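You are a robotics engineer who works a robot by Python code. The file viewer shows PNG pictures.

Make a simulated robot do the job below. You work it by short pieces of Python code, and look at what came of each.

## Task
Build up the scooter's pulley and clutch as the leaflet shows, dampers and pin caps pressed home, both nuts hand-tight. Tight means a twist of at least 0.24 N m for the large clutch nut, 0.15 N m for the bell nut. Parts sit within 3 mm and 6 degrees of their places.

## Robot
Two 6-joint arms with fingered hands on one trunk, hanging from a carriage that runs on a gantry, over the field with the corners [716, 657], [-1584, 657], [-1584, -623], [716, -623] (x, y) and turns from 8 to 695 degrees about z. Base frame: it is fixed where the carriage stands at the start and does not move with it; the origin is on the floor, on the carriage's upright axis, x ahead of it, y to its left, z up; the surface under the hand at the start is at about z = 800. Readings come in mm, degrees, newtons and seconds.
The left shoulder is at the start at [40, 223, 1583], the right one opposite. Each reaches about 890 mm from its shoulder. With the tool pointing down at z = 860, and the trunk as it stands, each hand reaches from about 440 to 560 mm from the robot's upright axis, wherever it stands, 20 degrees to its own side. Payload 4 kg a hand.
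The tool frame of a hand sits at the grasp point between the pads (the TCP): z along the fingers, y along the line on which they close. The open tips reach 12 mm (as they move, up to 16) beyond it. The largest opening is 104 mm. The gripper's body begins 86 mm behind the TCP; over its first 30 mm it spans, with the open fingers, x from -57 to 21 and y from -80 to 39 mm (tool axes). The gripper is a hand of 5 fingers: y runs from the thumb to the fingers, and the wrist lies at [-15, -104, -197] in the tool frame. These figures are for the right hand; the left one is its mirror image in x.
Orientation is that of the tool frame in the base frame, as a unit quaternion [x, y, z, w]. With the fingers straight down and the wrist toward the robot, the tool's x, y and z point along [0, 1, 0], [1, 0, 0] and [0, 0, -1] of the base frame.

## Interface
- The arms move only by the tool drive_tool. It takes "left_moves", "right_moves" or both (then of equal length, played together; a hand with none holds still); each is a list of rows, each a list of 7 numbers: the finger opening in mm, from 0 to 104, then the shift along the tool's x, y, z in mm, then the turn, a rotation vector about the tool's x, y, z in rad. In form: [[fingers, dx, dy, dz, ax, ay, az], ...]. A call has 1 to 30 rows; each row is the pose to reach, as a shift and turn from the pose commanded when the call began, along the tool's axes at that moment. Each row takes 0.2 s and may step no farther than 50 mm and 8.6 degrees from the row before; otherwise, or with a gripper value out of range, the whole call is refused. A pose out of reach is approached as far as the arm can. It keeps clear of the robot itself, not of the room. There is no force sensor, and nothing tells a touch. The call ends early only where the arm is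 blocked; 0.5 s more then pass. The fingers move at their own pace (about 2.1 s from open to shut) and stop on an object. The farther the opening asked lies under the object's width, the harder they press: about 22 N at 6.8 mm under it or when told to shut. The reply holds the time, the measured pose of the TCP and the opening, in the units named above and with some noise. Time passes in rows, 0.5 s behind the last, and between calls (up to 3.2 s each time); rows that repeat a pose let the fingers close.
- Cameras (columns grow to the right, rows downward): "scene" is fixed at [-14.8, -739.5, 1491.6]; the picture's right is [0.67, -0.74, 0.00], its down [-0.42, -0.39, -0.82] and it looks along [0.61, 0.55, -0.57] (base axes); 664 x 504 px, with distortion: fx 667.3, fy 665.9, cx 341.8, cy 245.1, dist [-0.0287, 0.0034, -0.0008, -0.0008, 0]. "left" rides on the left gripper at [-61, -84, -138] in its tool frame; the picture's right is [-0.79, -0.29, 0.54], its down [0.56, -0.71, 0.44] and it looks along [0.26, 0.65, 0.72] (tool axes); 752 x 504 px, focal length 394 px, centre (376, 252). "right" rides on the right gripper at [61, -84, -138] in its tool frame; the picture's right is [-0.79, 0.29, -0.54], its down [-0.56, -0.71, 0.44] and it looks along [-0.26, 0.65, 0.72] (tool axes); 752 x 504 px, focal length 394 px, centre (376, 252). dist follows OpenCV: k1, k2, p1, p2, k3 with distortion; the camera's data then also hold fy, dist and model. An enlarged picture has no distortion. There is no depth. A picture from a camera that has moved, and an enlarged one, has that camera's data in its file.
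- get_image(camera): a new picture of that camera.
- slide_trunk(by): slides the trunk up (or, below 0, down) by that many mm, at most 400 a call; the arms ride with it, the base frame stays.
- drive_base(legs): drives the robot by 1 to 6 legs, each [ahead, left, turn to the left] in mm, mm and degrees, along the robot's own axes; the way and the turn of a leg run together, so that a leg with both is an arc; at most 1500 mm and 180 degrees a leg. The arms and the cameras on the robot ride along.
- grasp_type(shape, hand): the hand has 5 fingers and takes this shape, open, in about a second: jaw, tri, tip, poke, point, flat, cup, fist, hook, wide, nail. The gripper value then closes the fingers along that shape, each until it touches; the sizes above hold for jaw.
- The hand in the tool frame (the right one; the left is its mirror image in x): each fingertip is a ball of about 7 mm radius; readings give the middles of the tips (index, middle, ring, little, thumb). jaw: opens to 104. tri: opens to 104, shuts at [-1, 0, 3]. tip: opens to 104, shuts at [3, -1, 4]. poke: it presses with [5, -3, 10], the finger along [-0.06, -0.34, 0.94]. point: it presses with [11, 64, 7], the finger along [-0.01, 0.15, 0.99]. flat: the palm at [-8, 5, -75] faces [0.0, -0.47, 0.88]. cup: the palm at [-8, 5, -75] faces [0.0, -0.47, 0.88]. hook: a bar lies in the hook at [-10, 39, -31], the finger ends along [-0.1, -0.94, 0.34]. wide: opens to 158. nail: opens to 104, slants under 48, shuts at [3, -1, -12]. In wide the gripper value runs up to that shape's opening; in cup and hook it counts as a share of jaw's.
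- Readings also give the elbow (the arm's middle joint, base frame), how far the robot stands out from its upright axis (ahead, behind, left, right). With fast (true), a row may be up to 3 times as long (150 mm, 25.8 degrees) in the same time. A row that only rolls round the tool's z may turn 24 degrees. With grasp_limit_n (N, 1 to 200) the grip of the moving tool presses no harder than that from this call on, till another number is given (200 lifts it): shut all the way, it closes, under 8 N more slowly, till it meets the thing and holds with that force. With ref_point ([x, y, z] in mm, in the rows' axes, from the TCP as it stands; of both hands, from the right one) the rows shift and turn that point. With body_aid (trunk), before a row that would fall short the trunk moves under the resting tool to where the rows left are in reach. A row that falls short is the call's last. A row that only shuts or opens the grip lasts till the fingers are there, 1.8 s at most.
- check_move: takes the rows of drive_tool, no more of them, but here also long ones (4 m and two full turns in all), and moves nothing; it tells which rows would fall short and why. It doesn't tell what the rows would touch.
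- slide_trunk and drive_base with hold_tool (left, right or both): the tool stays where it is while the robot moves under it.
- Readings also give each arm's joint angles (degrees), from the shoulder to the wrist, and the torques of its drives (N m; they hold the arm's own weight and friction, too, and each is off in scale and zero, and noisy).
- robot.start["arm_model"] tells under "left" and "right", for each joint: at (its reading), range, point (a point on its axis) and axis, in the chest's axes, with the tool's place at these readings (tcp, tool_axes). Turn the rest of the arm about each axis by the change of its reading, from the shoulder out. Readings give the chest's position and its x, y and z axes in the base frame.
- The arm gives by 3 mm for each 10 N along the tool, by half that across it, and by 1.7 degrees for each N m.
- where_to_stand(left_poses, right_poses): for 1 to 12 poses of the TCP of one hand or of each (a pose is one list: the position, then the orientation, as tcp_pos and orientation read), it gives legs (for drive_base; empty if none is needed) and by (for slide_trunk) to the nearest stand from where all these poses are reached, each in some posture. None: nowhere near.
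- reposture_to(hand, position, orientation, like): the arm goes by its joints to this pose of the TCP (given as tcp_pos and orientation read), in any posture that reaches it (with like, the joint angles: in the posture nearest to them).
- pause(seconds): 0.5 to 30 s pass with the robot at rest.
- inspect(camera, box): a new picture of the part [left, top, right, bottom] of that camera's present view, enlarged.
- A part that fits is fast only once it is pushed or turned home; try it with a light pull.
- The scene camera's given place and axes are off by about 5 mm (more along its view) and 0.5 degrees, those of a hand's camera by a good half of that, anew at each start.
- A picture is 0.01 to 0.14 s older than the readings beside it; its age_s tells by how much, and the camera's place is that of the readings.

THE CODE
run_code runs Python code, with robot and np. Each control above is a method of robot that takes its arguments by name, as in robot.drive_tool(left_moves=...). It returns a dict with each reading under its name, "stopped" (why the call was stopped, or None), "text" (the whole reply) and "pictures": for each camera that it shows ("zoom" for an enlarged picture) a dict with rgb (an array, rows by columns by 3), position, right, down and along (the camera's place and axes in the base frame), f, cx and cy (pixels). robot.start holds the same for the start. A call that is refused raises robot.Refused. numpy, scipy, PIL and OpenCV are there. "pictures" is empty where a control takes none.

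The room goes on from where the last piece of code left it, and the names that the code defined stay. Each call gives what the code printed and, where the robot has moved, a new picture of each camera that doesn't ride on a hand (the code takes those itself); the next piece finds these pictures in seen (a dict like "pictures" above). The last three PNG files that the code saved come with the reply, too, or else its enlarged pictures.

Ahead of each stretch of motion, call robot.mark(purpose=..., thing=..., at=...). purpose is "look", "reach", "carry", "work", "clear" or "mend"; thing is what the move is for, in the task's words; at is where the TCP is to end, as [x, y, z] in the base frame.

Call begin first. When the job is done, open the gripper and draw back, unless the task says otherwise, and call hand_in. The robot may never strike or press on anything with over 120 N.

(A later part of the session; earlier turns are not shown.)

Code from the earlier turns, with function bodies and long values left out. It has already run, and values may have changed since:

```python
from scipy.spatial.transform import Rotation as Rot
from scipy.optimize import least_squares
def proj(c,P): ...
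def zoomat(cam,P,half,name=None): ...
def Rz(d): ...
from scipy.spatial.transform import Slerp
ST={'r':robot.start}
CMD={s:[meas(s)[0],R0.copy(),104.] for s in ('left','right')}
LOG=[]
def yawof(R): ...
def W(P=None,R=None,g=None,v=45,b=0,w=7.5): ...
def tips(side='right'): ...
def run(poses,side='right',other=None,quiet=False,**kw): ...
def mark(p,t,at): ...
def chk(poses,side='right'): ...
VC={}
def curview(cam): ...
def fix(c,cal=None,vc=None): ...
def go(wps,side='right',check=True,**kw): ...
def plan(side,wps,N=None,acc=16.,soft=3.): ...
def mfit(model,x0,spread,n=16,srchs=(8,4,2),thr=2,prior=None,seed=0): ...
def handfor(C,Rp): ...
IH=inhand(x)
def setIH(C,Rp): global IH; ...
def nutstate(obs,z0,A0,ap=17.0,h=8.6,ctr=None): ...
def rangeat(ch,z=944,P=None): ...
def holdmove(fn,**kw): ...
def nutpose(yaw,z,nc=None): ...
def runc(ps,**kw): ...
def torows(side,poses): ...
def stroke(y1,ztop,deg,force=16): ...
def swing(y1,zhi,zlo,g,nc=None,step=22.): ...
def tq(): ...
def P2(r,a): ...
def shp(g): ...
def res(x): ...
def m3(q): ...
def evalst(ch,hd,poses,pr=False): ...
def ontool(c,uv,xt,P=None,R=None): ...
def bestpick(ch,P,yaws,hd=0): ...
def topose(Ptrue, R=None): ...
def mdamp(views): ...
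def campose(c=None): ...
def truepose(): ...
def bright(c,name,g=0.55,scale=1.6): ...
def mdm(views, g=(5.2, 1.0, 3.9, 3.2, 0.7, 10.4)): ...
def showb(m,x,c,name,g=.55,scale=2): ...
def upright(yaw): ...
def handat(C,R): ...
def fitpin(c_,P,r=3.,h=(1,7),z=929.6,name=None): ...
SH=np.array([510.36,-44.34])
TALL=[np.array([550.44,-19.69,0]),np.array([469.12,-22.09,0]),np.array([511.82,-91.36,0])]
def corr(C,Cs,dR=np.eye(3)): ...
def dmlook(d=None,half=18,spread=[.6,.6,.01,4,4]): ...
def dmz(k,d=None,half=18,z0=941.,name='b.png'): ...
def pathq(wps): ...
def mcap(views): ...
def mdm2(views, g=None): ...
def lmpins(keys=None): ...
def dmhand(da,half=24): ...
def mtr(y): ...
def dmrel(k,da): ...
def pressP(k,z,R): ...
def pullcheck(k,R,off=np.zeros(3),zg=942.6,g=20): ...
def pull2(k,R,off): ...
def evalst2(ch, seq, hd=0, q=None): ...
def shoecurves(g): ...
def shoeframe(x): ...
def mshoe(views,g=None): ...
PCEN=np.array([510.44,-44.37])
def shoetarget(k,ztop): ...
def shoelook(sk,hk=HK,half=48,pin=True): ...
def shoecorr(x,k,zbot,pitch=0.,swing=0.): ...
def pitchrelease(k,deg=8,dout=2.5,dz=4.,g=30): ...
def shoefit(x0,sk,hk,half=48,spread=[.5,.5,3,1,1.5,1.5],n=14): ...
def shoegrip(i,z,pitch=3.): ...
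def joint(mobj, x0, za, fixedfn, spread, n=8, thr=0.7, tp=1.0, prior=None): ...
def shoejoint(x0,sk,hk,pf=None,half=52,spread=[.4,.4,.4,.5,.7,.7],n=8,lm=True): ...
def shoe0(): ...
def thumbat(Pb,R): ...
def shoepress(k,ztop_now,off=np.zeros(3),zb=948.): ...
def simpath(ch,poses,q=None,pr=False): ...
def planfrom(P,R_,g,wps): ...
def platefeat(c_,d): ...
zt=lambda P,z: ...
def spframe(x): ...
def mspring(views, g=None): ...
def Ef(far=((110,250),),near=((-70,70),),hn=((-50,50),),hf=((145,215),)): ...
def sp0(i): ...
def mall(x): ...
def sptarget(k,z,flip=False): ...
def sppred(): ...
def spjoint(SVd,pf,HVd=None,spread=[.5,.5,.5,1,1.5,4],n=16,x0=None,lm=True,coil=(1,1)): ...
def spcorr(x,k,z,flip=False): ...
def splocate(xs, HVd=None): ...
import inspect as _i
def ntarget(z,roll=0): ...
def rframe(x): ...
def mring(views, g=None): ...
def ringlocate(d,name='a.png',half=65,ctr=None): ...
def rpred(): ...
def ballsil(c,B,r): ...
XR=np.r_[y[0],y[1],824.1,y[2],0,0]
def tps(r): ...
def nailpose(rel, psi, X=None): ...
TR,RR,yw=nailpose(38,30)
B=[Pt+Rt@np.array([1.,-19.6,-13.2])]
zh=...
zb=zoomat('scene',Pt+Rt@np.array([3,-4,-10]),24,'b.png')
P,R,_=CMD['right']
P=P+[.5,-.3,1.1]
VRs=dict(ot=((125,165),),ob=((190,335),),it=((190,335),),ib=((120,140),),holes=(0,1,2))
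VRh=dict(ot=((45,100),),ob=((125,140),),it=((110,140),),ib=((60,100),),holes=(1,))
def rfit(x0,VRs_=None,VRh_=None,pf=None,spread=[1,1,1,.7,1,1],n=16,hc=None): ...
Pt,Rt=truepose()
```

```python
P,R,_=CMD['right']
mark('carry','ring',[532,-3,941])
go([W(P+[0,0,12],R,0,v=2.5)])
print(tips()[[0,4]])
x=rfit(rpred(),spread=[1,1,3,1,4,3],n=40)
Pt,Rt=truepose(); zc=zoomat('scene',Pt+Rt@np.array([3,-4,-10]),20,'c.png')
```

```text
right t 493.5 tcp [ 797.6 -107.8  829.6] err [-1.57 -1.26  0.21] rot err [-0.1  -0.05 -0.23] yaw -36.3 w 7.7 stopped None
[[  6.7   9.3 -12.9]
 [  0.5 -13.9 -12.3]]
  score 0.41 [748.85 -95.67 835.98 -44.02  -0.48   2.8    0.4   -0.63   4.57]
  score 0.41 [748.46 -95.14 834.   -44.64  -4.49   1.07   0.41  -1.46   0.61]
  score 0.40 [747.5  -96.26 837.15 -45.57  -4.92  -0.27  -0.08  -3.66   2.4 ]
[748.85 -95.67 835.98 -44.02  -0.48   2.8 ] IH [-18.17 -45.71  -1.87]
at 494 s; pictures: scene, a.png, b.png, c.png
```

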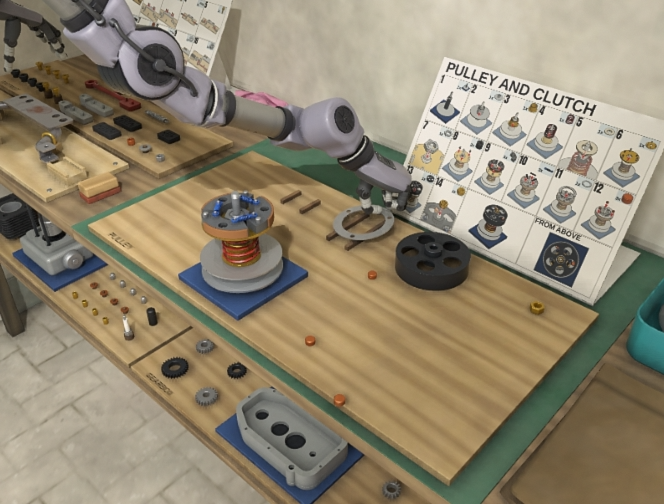

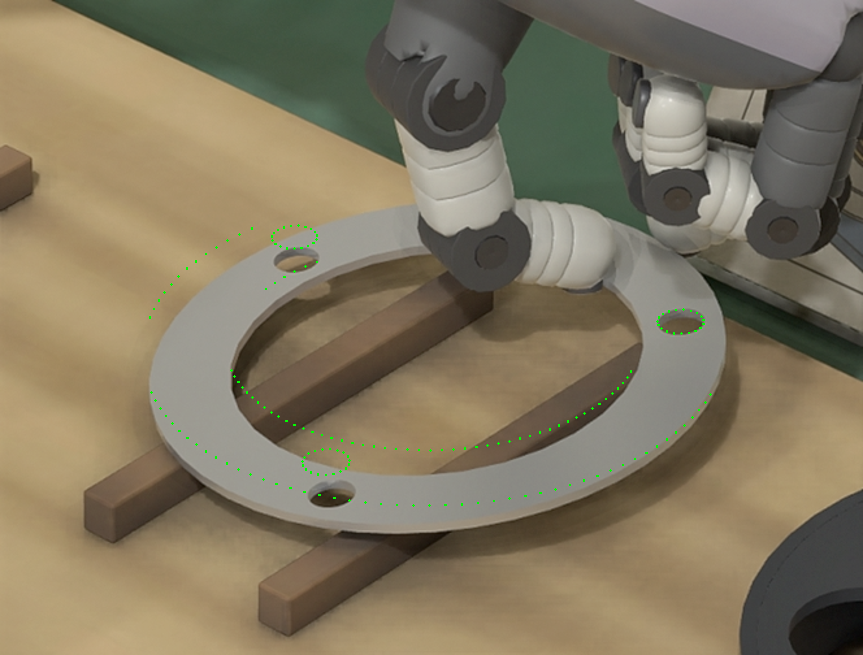

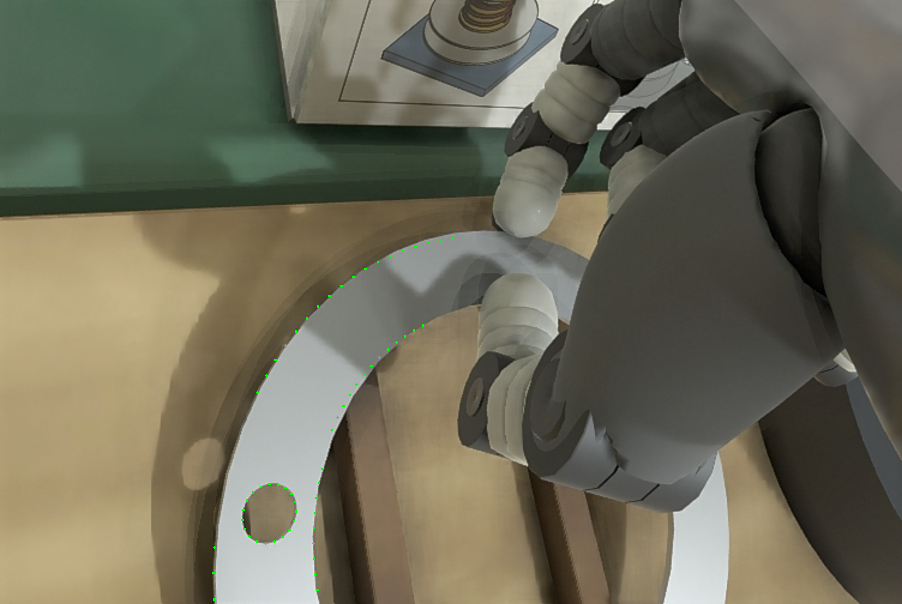

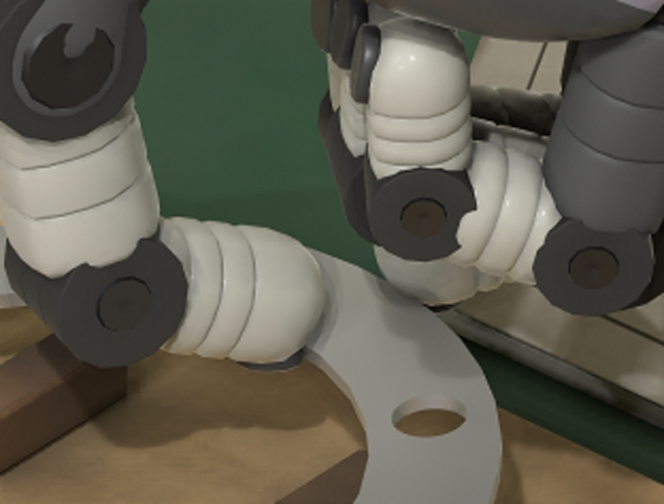

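```python
VC.pop(curview('right'),None)
x=rfit(np.r_[752,-94.7,830,-44.3,-6.5,1],spread=[1,1,1,1,2,2],n=40)
```

```text
score 0.82 [750.97 -94.47 830.31 -43.51  -4.97   4.98  -1.85  -1.1   -8.1 ]
  score 0.81 [750.99 -94.45 830.29 -43.52  -4.97   4.98  -1.85  -1.07  -7.91]
  score 0.80 [750.97 -94.47 830.31 -43.51  -4.97   4.98  -1.87  -0.96  -7.45]
[750.97 -94.47 830.31 -43.51  -4.97   4.98] IH [-14.25 -43.16  -8.87]
at 494 s; pictures: a.png, b.png
```

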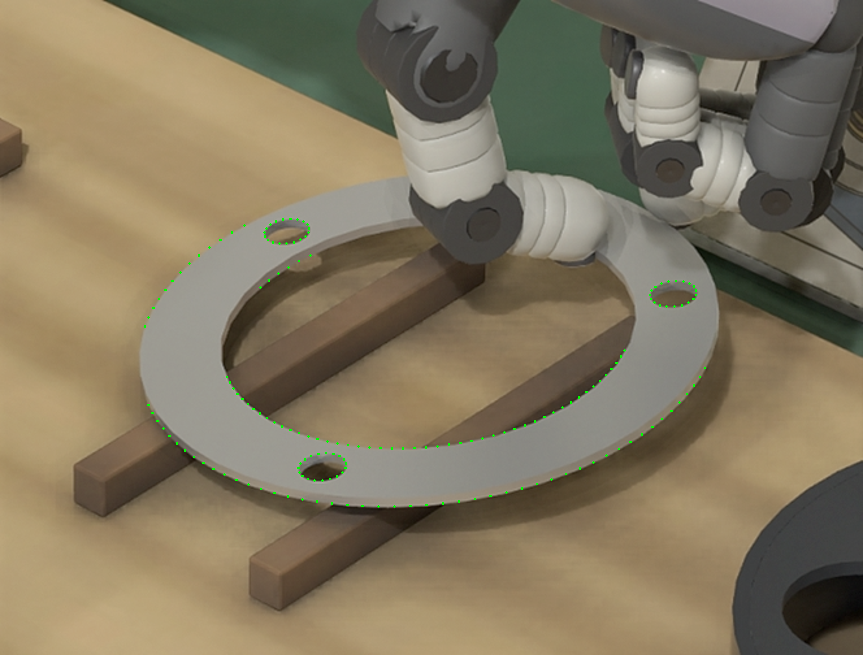

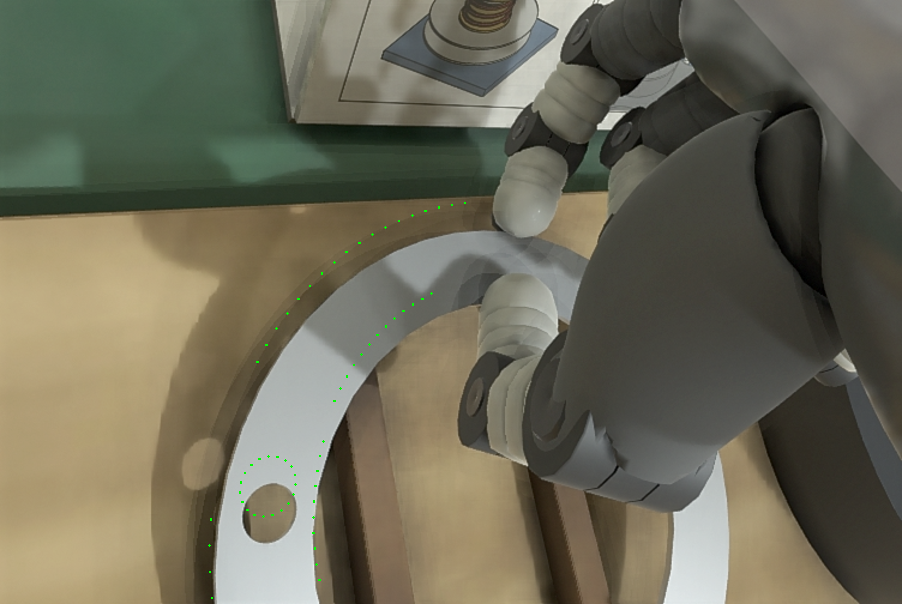

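```python
VC.pop(curview('right'),None)
xs_=x.copy()
x=rfit(xs_,spread=[.3,.3,.3,.2,.3,.3],n=8)
def edges():
    C,Rr=IH
    for nm,r,b in (('inner',39.3,np.array([.3,-14])),('outer',55,np.array([6.7,9.3]))):
        d=np.r_[b-C[:2],0]; d-=Rr[:,2]*(d@Rr[:,2]); d/=np.linalg.norm(d); print(nm,'top edge in tool',C+r*d)
    print('normal in tool',np.degrees(Rr[:2,2]))
edges(); print(ST['r']['right_joint torques']); print([np.round(r['right_joint torques'],2).tolist() for r in LOG[-4:]])
```

```text
score 0.77 [751.32 -94.12 830.02 -43.53  -4.95   4.98   0.12  -1.01   0.7 ]
  score 0.77 [751.09 -94.32 830.23 -43.52  -4.95   4.99  -0.12  -0.82   2.51]
  score 0.77 [751.2  -94.22 830.13 -43.52  -4.95   4.99  -0.03  -0.64   2.77]
[751.32 -94.12 830.02 -43.53  -4.95   4.98] IH [-14.98 -44.64   0.22]
inner top edge in tool [ 2.71 -9.76 -3.68]
outer top edge in tool [ 5.74  5.98 -5.53]
normal in tool [ 0.97 -6.85]
[15.19, 6.41, 1.5, 6.84, -0.86, 0.67, -0.04]
[[14.95, 5.75, 1.91, 7.29, -0.77, 0.64, -0.08], [15.65, 5.35, 1.78, 6.53, -0.72, 0.71, 0.06], [15.26, 5.34, 1.89, 6.06, -0.76, 0.62, 0.0], [15.19, 6.41, 1.5, 6.84, -0.86, 0.67, -0.04]]
at 494 s; pictures: a.png, b.png
```

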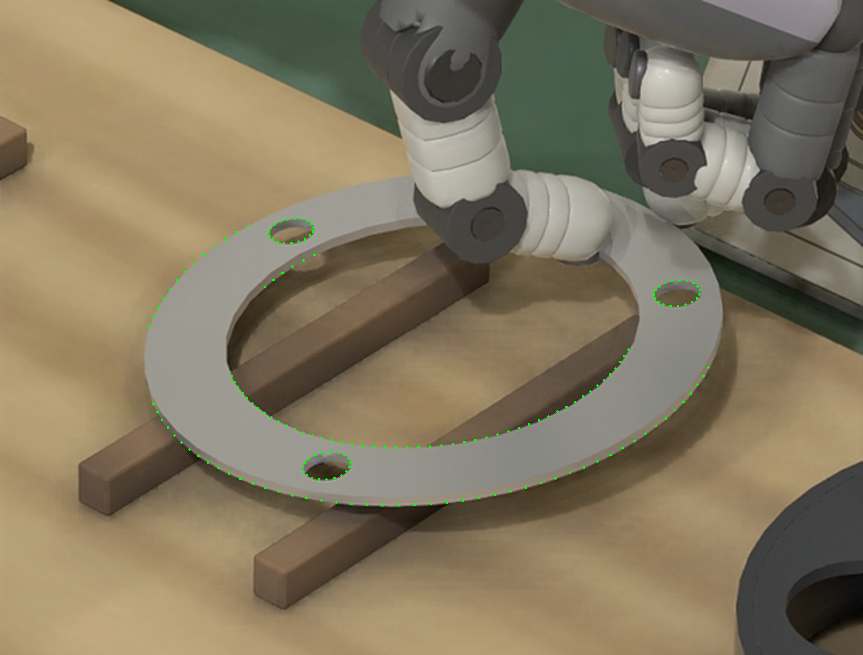

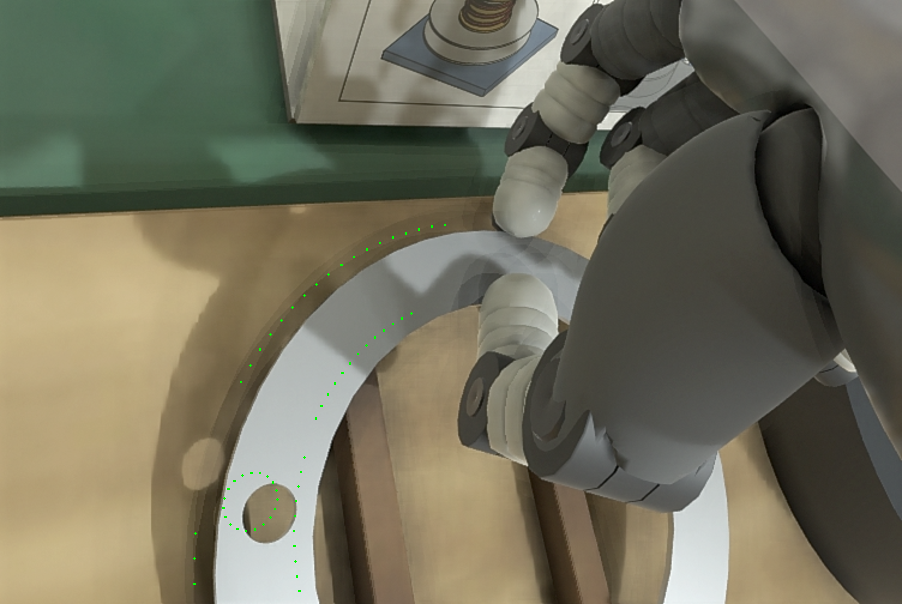

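```python
print({k:np.round(v,2).tolist() for k,v in list(VC.items())[-5:]}); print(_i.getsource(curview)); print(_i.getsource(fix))
def rfit(x0,VRs_=None,VRh_=None,pf=None,spread=[1,1,1,.7,1,1],n=16):
    zs=zoomat('scene',x0[:3],62); Pt,Rt=truepose(); zh=zoomat('right',Pt+Rt@np.array([8,-25,-6]),60)
    ms=mring([(zs,VRs_ or VRs)]); mh=mring([(zh,VRh_ or VRh)]); v=curview('right')
    x=mfit(ms,x0,spread,n=n,thr=.7)
    t=mfit(lambda t: mh(x-np.r_[t,0,0,0]),np.zeros(3),[2.5,2.5,2.5],n=40,thr=.7,prior=[5,5,5]); VC[v]=VC.get(v,np.zeros(6))+np.r_[t,0,0,0]
    m=mring([(zs,VRs_ or VRs),(zh,VRh_ or VRh)])
    x,mm=joint(m,x,zh,(lambda: platefeat(zh,pf)) if pf else None,[.2]*6,n=5,tp=2.)
    showb(mm,x,zs,'a.png',g=.8,scale=1.3); showb(mm,x,zh,'b.png',g=.8,scale=1.2); setIH(*rframe(x)); print(x,'IH',IH[0]); return x
VC.pop(curview('right'),None)
x=rfit(xs_,spread=[.3,.3,.3,.2,.3,.3],n=8); edges()
```

```text
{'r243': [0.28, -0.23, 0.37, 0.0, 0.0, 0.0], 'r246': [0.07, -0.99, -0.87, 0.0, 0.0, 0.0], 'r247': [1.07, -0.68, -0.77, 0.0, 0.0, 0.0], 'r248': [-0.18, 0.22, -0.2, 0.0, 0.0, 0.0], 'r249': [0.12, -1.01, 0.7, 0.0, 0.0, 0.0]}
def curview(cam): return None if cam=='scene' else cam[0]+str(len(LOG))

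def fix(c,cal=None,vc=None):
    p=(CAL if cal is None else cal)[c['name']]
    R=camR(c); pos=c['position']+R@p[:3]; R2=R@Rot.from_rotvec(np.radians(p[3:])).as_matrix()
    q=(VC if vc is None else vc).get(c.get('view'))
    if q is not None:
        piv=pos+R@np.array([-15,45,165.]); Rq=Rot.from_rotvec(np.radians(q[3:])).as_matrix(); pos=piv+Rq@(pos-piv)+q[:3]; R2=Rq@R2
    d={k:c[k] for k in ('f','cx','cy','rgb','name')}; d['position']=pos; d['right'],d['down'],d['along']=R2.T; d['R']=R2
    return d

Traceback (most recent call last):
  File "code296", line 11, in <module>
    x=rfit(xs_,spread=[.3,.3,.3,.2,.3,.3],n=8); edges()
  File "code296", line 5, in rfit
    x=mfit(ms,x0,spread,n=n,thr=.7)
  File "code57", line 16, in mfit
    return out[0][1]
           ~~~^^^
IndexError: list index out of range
at 494 s; pictures: 2964_zoom.png, 2967_zoom.png
```

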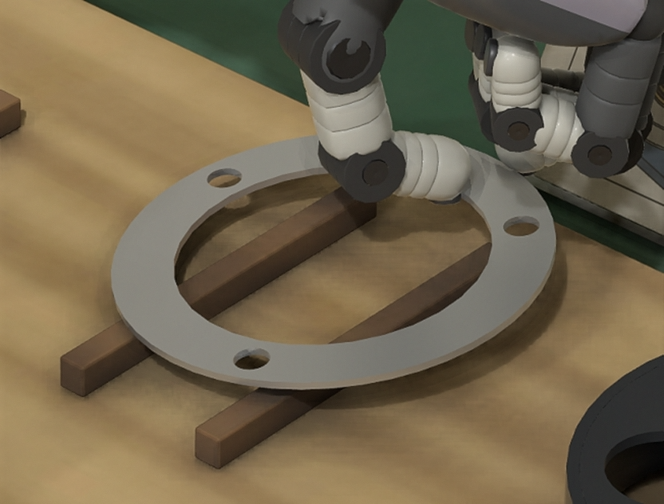

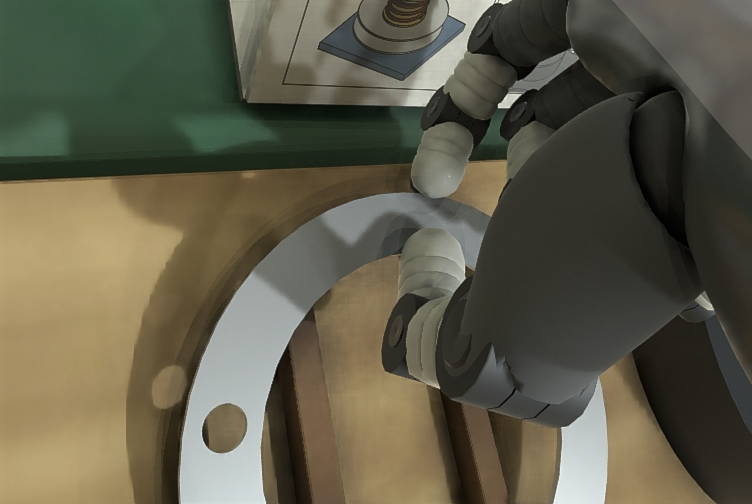

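```python
import linecache,ast
found=[]
for k,v in list(linecache.cache.items()):
    if k.startswith('code') and len(v)==4:
        src=''.join(l if l.endswith('\n') else l+'\n' for l in v[2])
        if 'def edges(c' in src:
            for nd in ast.parse(src).body:
                if isinstance(nd,ast.FunctionDef) and nd.name=='edges': found.append((int(k[4:]),ast.get_source_segment(src,nd)))
found.sort(); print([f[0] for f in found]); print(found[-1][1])
bandedges=edges; exec(found[-1][1])
VC.pop(curview('right'),None)
x=rfit(xs_,spread=[.3,.3,.3,.2,.3,.3],n=8); bandedges()
```

```text
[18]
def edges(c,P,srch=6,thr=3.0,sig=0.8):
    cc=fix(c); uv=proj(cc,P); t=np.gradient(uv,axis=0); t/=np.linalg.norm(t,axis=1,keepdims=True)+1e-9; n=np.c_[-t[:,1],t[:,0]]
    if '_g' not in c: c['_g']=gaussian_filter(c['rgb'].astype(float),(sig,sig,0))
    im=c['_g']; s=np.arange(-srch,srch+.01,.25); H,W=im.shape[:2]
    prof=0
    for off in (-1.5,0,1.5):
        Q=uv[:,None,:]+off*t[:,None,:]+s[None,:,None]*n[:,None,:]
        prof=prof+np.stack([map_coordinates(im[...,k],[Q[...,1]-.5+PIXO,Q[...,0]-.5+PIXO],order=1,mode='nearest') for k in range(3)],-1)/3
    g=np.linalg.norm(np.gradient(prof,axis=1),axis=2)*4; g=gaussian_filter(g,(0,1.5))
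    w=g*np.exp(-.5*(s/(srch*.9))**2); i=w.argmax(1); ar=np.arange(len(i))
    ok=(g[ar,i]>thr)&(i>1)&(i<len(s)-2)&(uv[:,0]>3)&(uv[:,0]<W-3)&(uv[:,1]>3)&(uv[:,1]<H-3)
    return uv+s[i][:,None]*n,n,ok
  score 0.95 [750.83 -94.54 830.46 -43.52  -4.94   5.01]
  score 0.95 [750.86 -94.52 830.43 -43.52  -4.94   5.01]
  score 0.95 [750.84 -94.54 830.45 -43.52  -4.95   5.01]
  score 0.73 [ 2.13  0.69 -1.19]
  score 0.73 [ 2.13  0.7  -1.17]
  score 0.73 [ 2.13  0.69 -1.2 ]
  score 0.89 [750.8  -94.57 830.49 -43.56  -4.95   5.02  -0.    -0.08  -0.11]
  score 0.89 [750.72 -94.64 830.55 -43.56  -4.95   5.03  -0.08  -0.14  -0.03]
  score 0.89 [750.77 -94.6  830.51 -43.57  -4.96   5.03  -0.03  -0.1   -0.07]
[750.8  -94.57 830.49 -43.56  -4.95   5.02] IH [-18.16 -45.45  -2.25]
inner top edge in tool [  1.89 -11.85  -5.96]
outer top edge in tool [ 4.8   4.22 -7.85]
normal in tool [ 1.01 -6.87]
at 494 s; pictures: a.png, b.png
```

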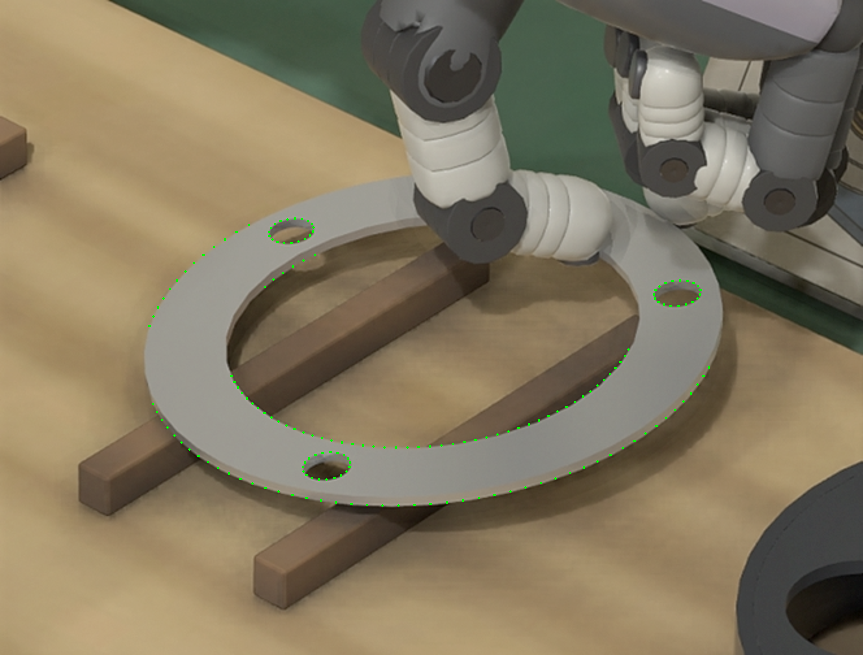

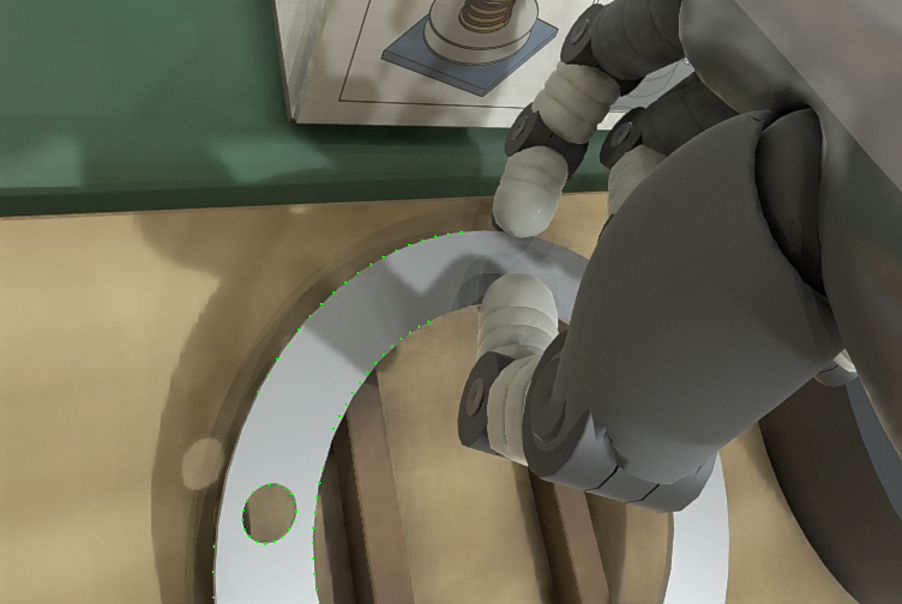

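```python
P,R,_=CMD['right']
go([W(P+[0,0,10],R,0,v=2.5)])
print(tips()[[0,4]])
x=rfit(rpred(),spread=[1,1,3,1,3,3],n=60); bandedges()
```

```text
right t 494.9 tcp [ 796.9 -107.5  839.7] err [-2.27 -0.96  0.31] rot err [-0.1  -0.05 -0.23] yaw -36.3 w 7.7 stopped None
[[  6.7   9.3 -12.9]
 [  0.5 -13.9 -12.3]]
  score 0.96 [750.38 -94.34 840.2  -43.92  -5.19   5.12]
  score 0.96 [750.23 -94.47 840.33 -43.93  -5.2    5.14]
  score 0.96 [750.36 -94.36 840.21 -43.93  -5.19   5.12]
  score 0.76 [ 1.76 -0.19 -0.94]
  score 0.76 [ 1.75 -0.16 -0.89]
  score 0.75 [ 1.75 -0.16 -0.89]
  score 0.90 [750.36 -94.37 840.21 -43.96  -5.19   5.13   0.02  -0.09  -0.16]
  score 0.90 [750.3  -94.41 840.26 -43.95  -5.19   5.14  -0.04  -0.13  -0.11]
  score 0.90 [750.24 -94.47 840.32 -43.95  -5.19   5.14  -0.11  -0.19  -0.05]
[750.36 -94.37 840.21 -43.96  -5.19   5.13] IH [-17.88 -45.69  -2.34]
inner top edge in tool [  1.84 -11.91  -6.19]
outer top edge in tool [ 4.79  4.09 -8.12]
normal in tool [ 0.96 -7.05]
at 495 s; pictures: scene, a.png, b.png
```

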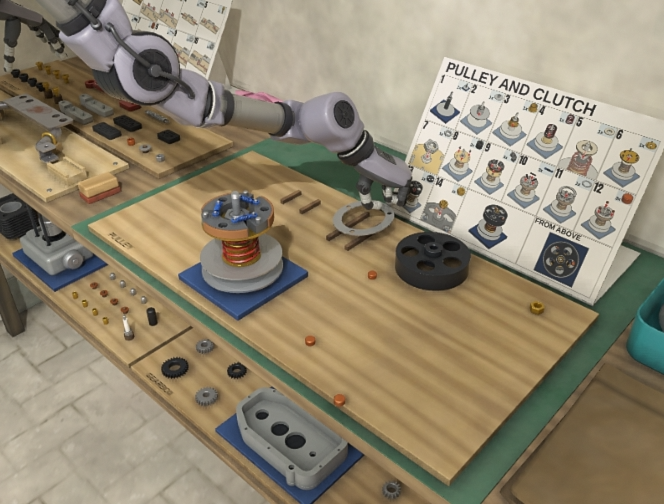

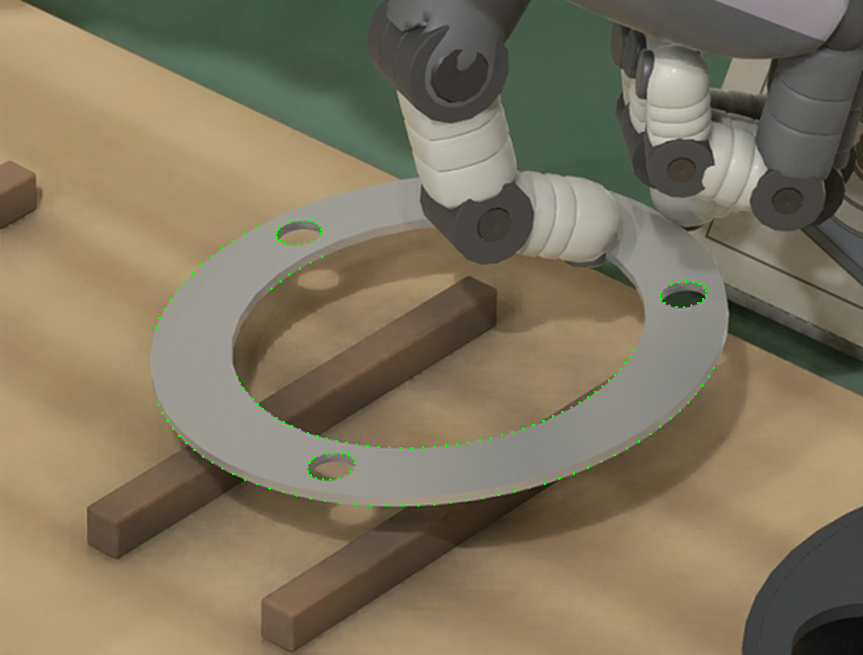

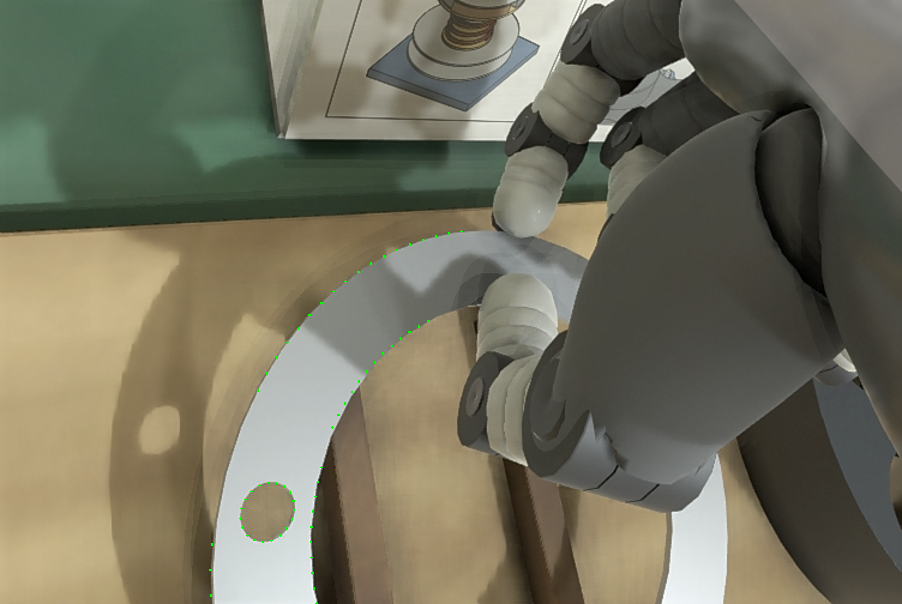

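```python
def rtarget(z,tilt=0):
    return np.r_[PCEN,z],Rz(31.68)
Ph,Rh=handfor(*rtarget(964)); print(Ph,yawof(Rh),np.degrees(Rh[2,:2]))
P0,R0,_=CMD['right']; off=topose(Ph)-Ph
sl=Slerp([0,1],Rot.from_matrix([R0,Rh]))
def at(C,f): R=sl(f).as_matrix(); return W(handat(C,R)+off,R,0,v=32,b=35,w=5)
w1=at([742,-92,900],.15); w2=at([650,-72,992],.6); w3=at([PCEN[0]+4,PCEN[1],996],1.); w3['b']=12; w3['v']=28
ps=plan('right',[w1,w2,w3,W(Ph+off,Rh,0,v=12)])
for p in ps: print(np.round(p[0]+p[1]@IH[0]-off,1),round(yawof(p[1])),end=' | ')
print(len(ps),chk(ps))
```

```text
[533.91  -1.9  956.36] 39.4069786825605 [ 0.96 -7.05]
[749.2 -94.3 847.6] -35 | [746.1 -93.3 869.2] -31 | [739.2 -91.3 893.3] -26 | [729.4 -89.5 909.6] -21 | [717.2 -87.3 923.2] -16 | [703.8 -84.6 936.3] -11 | [690.7 -81.8 949.3] -7 | [677.9 -79.  962.3] -2 | [665.3 -76.  975. ] 3 | [651.8 -73.2 984.6] 8 | [633.5 -69.4 991.3] 13 | [611.9 -65.4 993.2] 17 | [590.2 -61.2 993.9] 22 | [568.6 -56.8 994.5] 27 | [547.3 -52.2 995.1] 32 | [526.3 -47.3 995.7] 37 | [515.4 -44.8 991.2] 39 | [512.5 -44.4 980.2] 39 | [511.2 -44.4 970.3] 39 | [510.6 -44.4 965.4] 39 | [510.4 -44.4 964. ] 39 | 21 every row is in reach
at 495 s; pictures: scene
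```

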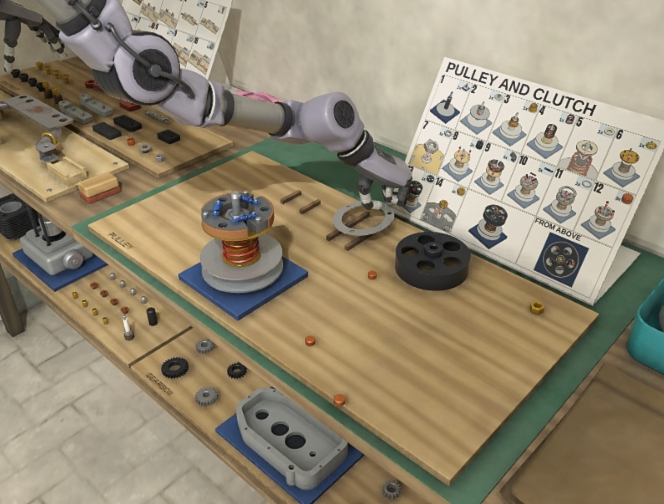

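```python
Ph,Rh=handfor(*rtarget(972))
ps=plan('right',[w1,w2,w3,W(Ph+off,Rh,0,v=12)]); runc(ps)
x0=rpred(); print(x0,tips()[[0,4]])
zs=zoomat('scene',x0[:3]-[0,0,8],62,'a.png'); Pt,Rt=truepose(); zh=zoomat('right',Pt+Rt@np.array([8,-25,-6]),60,'b.png')
```

```text
right t 499.3 tcp [533.7  -2.2 965.2] err [-1.61 -0.76 -0.6 ] rot err [ 0.17  0.05 -0.02] yaw 39.4 w 8.0 stopped None
[510.06 -44.74 972.99  31.56   0.04  -0.12] [[  6.7   9.3 -12.9]
 [  1.  -13.  -13. ]]
at 499 s; pictures: scene, a.png, b.png
```

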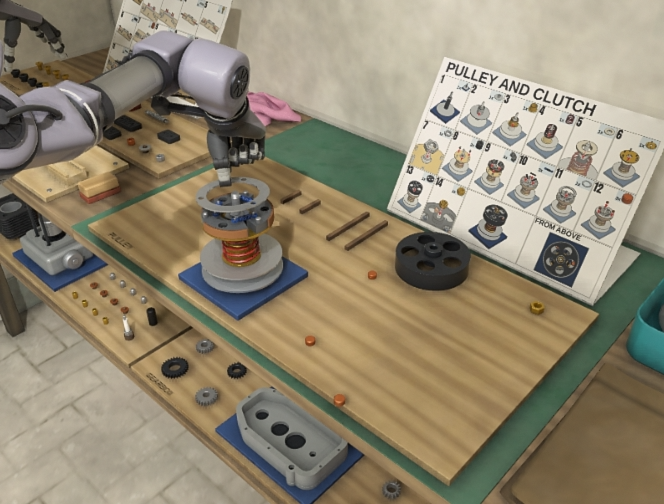

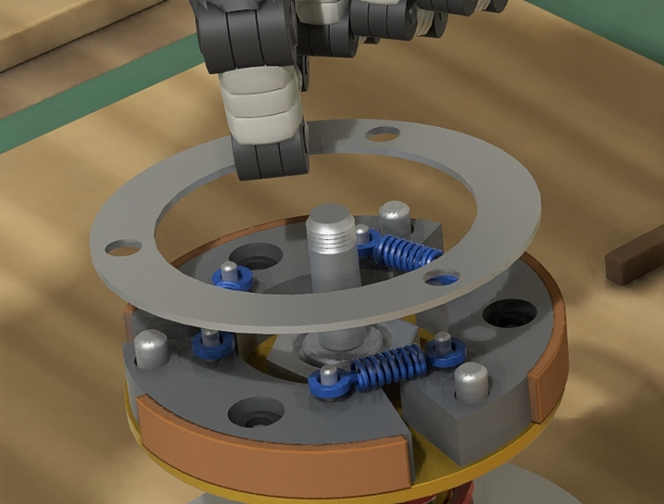

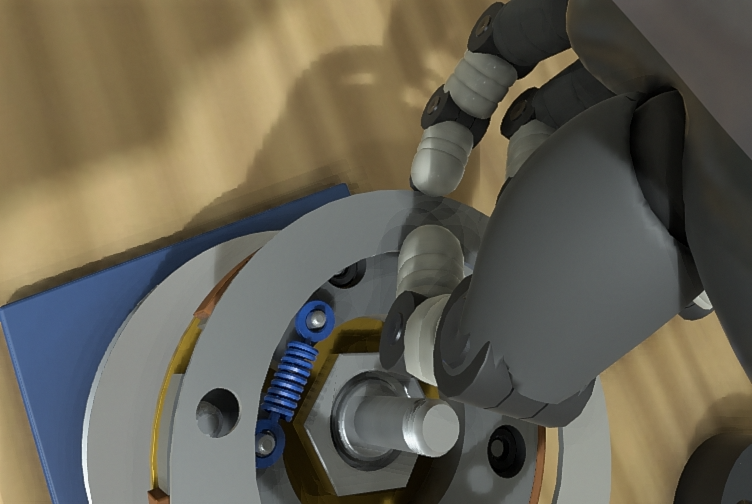

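```python
VRs2=dict(ot=((-65,30),(68,105)),ob=((122,280),),it=((125,278),),ib=((-45,25),(70,85)),holes=(0,1,2))
VRh2=dict(ot=((45,100),),ob=((125,140),),it=((110,140),),ib=((60,100),),holes=(1,))
PFR={'tip':True,'shoes':{2:'big',0:'i2'}}
x=rfit(x0,VRs2,VRh2,PFR,spread=[1,1,1,1,1,1],n=24); bandedges()
def rcorr(x,z):
    C,Rp=rframe(x); Ct,Rt_=rtarget(z)
    print('hole offs',[np.round((C+Rp@P2(47.08,120*k)-TALL[k])[:2],2).tolist() for k in range(3)],'z',[round((C+Rp@P2(47.08,120*k))[2]-2,1) for k in range(3)])
    return corr(C,Ct,Rt_@Rp.T)
rcorr(x,954); Pt,Rt=truepose(); print('shaft top in tool',Rt.T@(np.r_[SH,976.6]-Pt))
```

```text
score 0.36 [500.66 -55.91 982.56  32.47   2.53   0.64]
  score 0.35 [520.41 -30.85 962.6   32.64   0.1   -0.21]
  score 0.35 [505.11 -48.68 976.79  31.4    0.78   0.3 ]
  score 0.18 [ 1.39  2.34 -2.34]
  score 0.18 [ 1.4   2.34 -2.37]
  score 0.17 [-3.83  2.77  5.69]
  score 0.44 [498.91 -57.21 983.95  31.86   2.37   1.17  -2.33  -1.15   2.52]
  score 0.44 [498.99 -57.24 983.85  32.     2.36   1.    -2.13  -1.26   2.15]
  score 0.43 [499.07 -57.18 983.81  32.02   2.39   1.    -2.18  -1.18   2.3 ]
[498.91 -57.21 983.95  31.86   2.37   1.17] IH [-21.81 -63.45 -11.08]
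inner top edge in tool [ -5.71 -27.7  -13.72]
outer top edge in tool [ -1.66 -12.41 -14.87]
normal in tool [ 0.49 -4.44]
hole offs [[-11.59, -12.7], [-11.7, -12.9], [-11.37, -12.9]] z [np.float64(979.8), np.float64(983.2), np.float64(982.9)]
shaft top in tool [-19.2  -45.66  -5.81]
at 499 s; pictures: a.png, b.png
```

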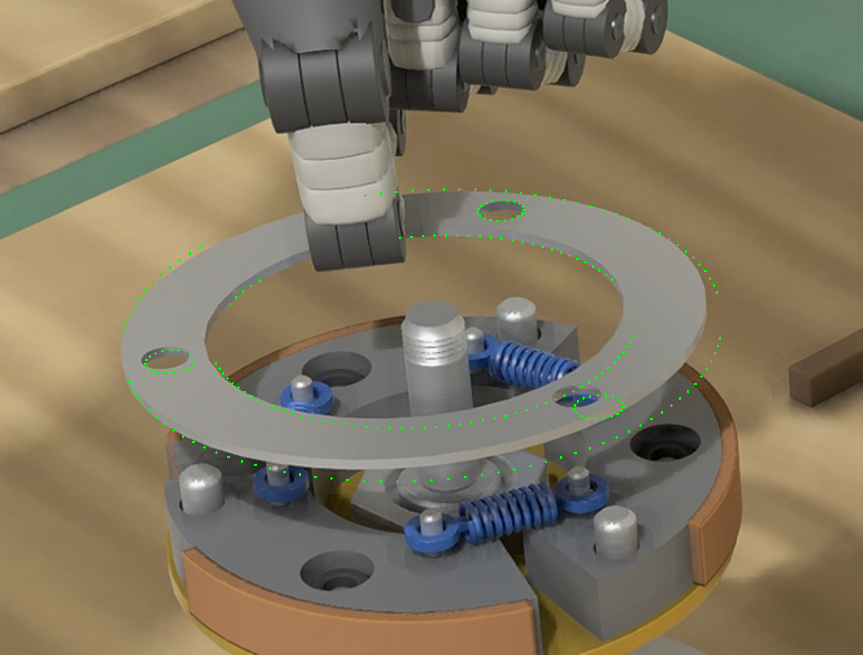

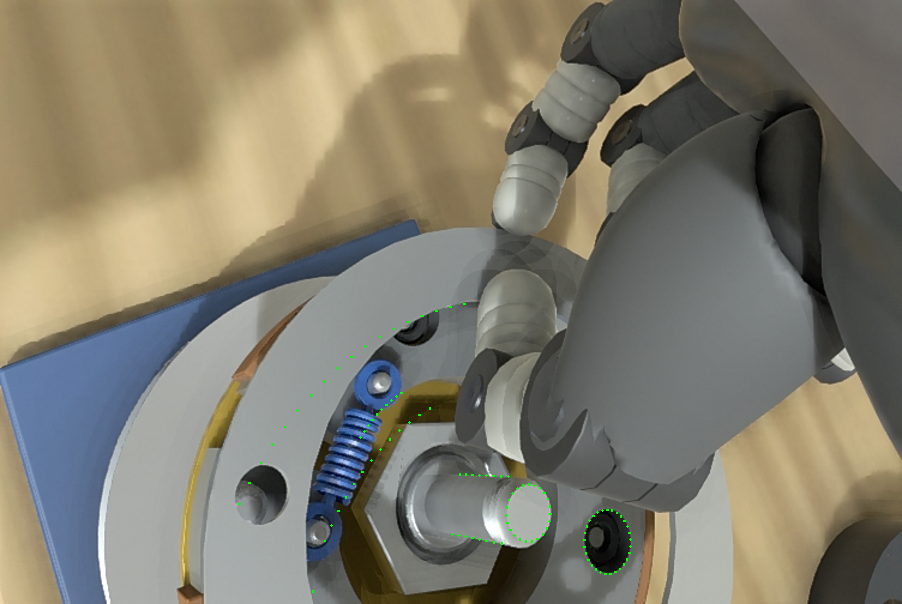

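```python
VC.pop(curview('right'),None)
zs=zoomat('scene',x0[:3],62); Pt,Rt=truepose(); zh=zoomat('right',Pt+Rt@np.array([8,-25,-6]),60)
def rinit(x0,pts):
    def res(y):
        C,Rp=rframe(y); return np.r_[np.concatenate([proj(fix(c_),C+Rp@P2(47.08,120*k))-np.array(uv) for c_,k,uv in pts]),(y-x0)/np.array([3,3,3,3,5,5])]
    return least_squares(res,x0).x
x1=rinit(x0,[(zs,0,(501/1.3,210/1.3)),(zs,1,(166/1.3,357/1.3)),(zs,2,(577/1.3,397/1.3)),(zh,1,(261/1.2,494/1.2))]); print(x1)
x=rfit(x1,VRs2,VRh2,PFR,spread=[.5,.5,.5,.5,.5,.5],n=12); bandedges(); rcorr(x,954); Pt,Rt=truepose(); print('shaft top in tool',Rt.T@(np.r_[SH,976.6]-Pt))
```

```text
[508.35 -42.63 975.04  29.41   1.77   2.96]
  score 0.96 [508.04 -42.5  975.07  29.31   1.58   3.42]
  score 0.96 [508.02 -42.53 975.09  29.31   1.58   3.43]
  score 0.96 [508.03 -42.52 975.08  29.31   1.58   3.43]
  score 0.69 [-0.77  0.68 -0.68]
  score 0.69 [-0.77  0.68 -0.63]
  score 0.69 [-0.77  0.69 -0.66]
  score 0.88 [508.27 -42.19 974.84  29.31   1.56   3.41   0.12   0.32   0.29]
  score 0.88 [508.27 -42.19 974.84  29.31   1.56   3.41   0.13   0.32   0.27]
  score 0.88 [508.27 -42.19 974.84  29.31   1.56   3.41   0.13   0.33   0.28]
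[508.27 -42.19 974.84  29.31   1.56   3.41] IH [-15.91 -45.88  -4.53]
inner top edge in tool [  1.98 -10.92  -5.91]
outer top edge in tool [ 5.07  4.91 -6.77]
normal in tool [ 2.74 -3.65]
hole offs [[-1.15, 0.47], [-1.34, 3.92], [-4.08, 2.17]] z [np.float64(970.4), np.float64(972.5), np.float64(975.7)]
shaft top in tool [-18.86 -45.84  -6.36]
at 499 s; pictures: a.png, b.png
```

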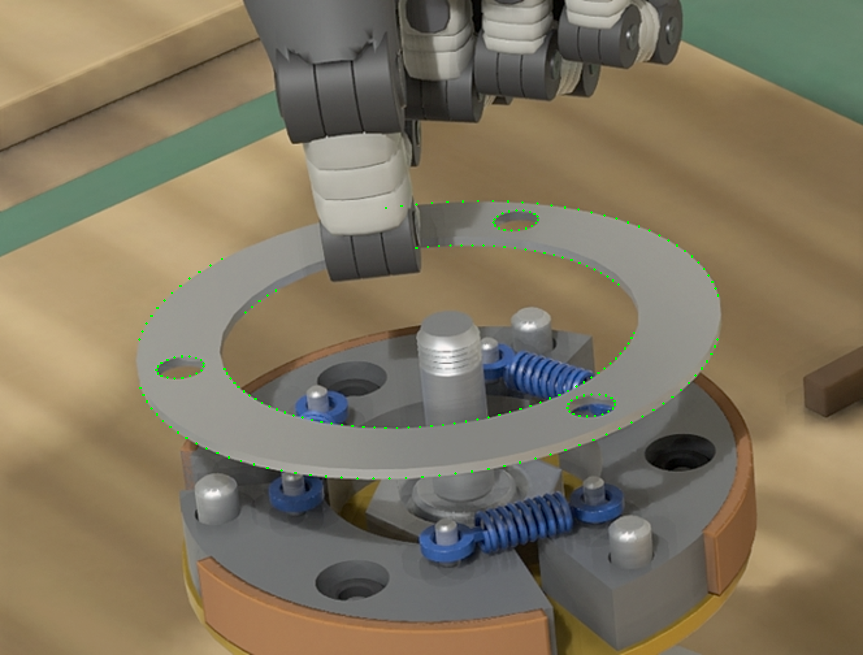

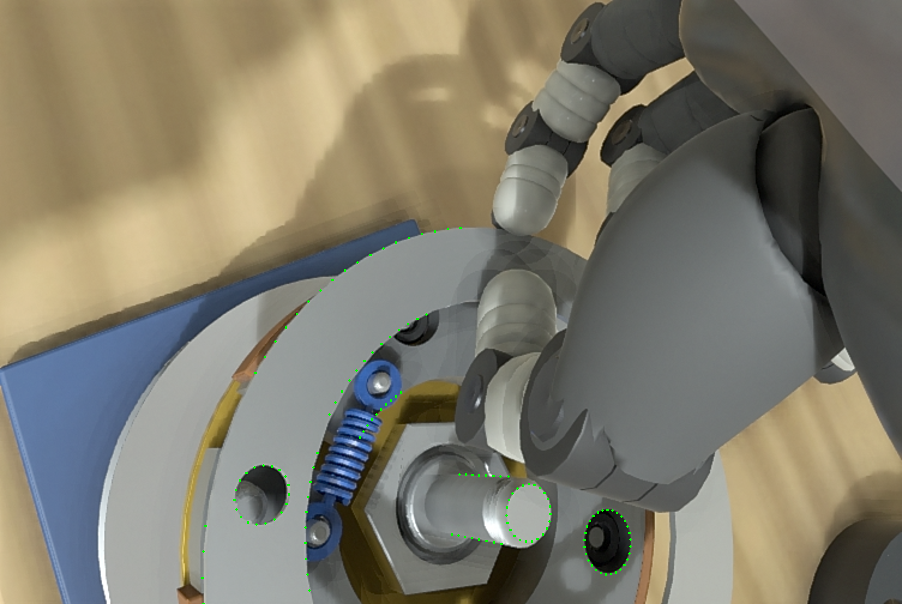

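```python
P1,R1=rcorr(x,971); P2_,R1=rcorr(x,955.2); safe=R1@np.array([.6,.5,0]); safe[2]=0
go([W(P1+safe,R1,0,v=3,w=1.5,b=1),W(P2_+safe*.5,R1,0,v=4)])
x=rfit(rpred(),VRs2,VRh2,PFR,spread=[1,1,1,1,1,1],n=24); bandedges(); rcorr(x,954); Pt,Rt=truepose(); print('shaft top in tool',Rt.T@(np.r_[SH,976.6]-Pt))
```

```text
hole offs [[-1.15, 0.47], [-1.34, 3.92], [-4.08, 2.17]] z [np.float64(970.4), np.float64(972.5), np.float64(975.7)]
hole offs [[-1.15, 0.47], [-1.34, 3.92], [-4.08, 2.17]] z [np.float64(970.4), np.float64(972.5), np.float64(975.7)]
right t 501.2 tcp [534.6  -2.1 949. ] err [-1.39 -0.37 -0.24] rot err [-0.2   0.09 -0.15] yaw 41.8 w 8.0 stopped None
  score 0.93 [510.77 -44.04 955.85  31.52  -0.49   0.65]
  score 0.93 [510.79 -44.01 955.83  31.52  -0.5    0.65]
  score 0.93 [510.78 -44.02 955.84  31.52  -0.49   0.65]
  score 0.75 [-1.19  2.3  -0.3 ]
  score 0.75 [-1.18  2.3  -0.31]
  score 0.75 [-1.18  2.3  -0.32]
  score 0.83 [510.71 -44.12 955.92  31.57  -0.48   0.64  -0.23  -0.1    0.82]
  score 0.83 [510.71 -44.12 955.92  31.58  -0.48   0.64  -0.23  -0.1    0.81]
  score 0.83 [510.7  -44.13 955.92  31.57  -0.48   0.64  -0.23  -0.1    0.81]
[510.71 -44.12 955.92  31.57  -0.48   0.64] IH [-15.98 -45.76  -4.25]
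inner top edge in tool [  2.03 -10.86  -5.56]
outer top edge in tool [ 5.11  4.99 -6.44]
normal in tool [ 3.22 -3.81]
hole offs [[0.38, 0.22], [0.18, 0.38], [0.18, 0.18]] z [np.float64(954.0), np.float64(953.3), np.float64(954.5)]
shaft top in tool [-15.04 -47.57 -24.84]
at 501 s; pictures: scene, a.png, b.png
```

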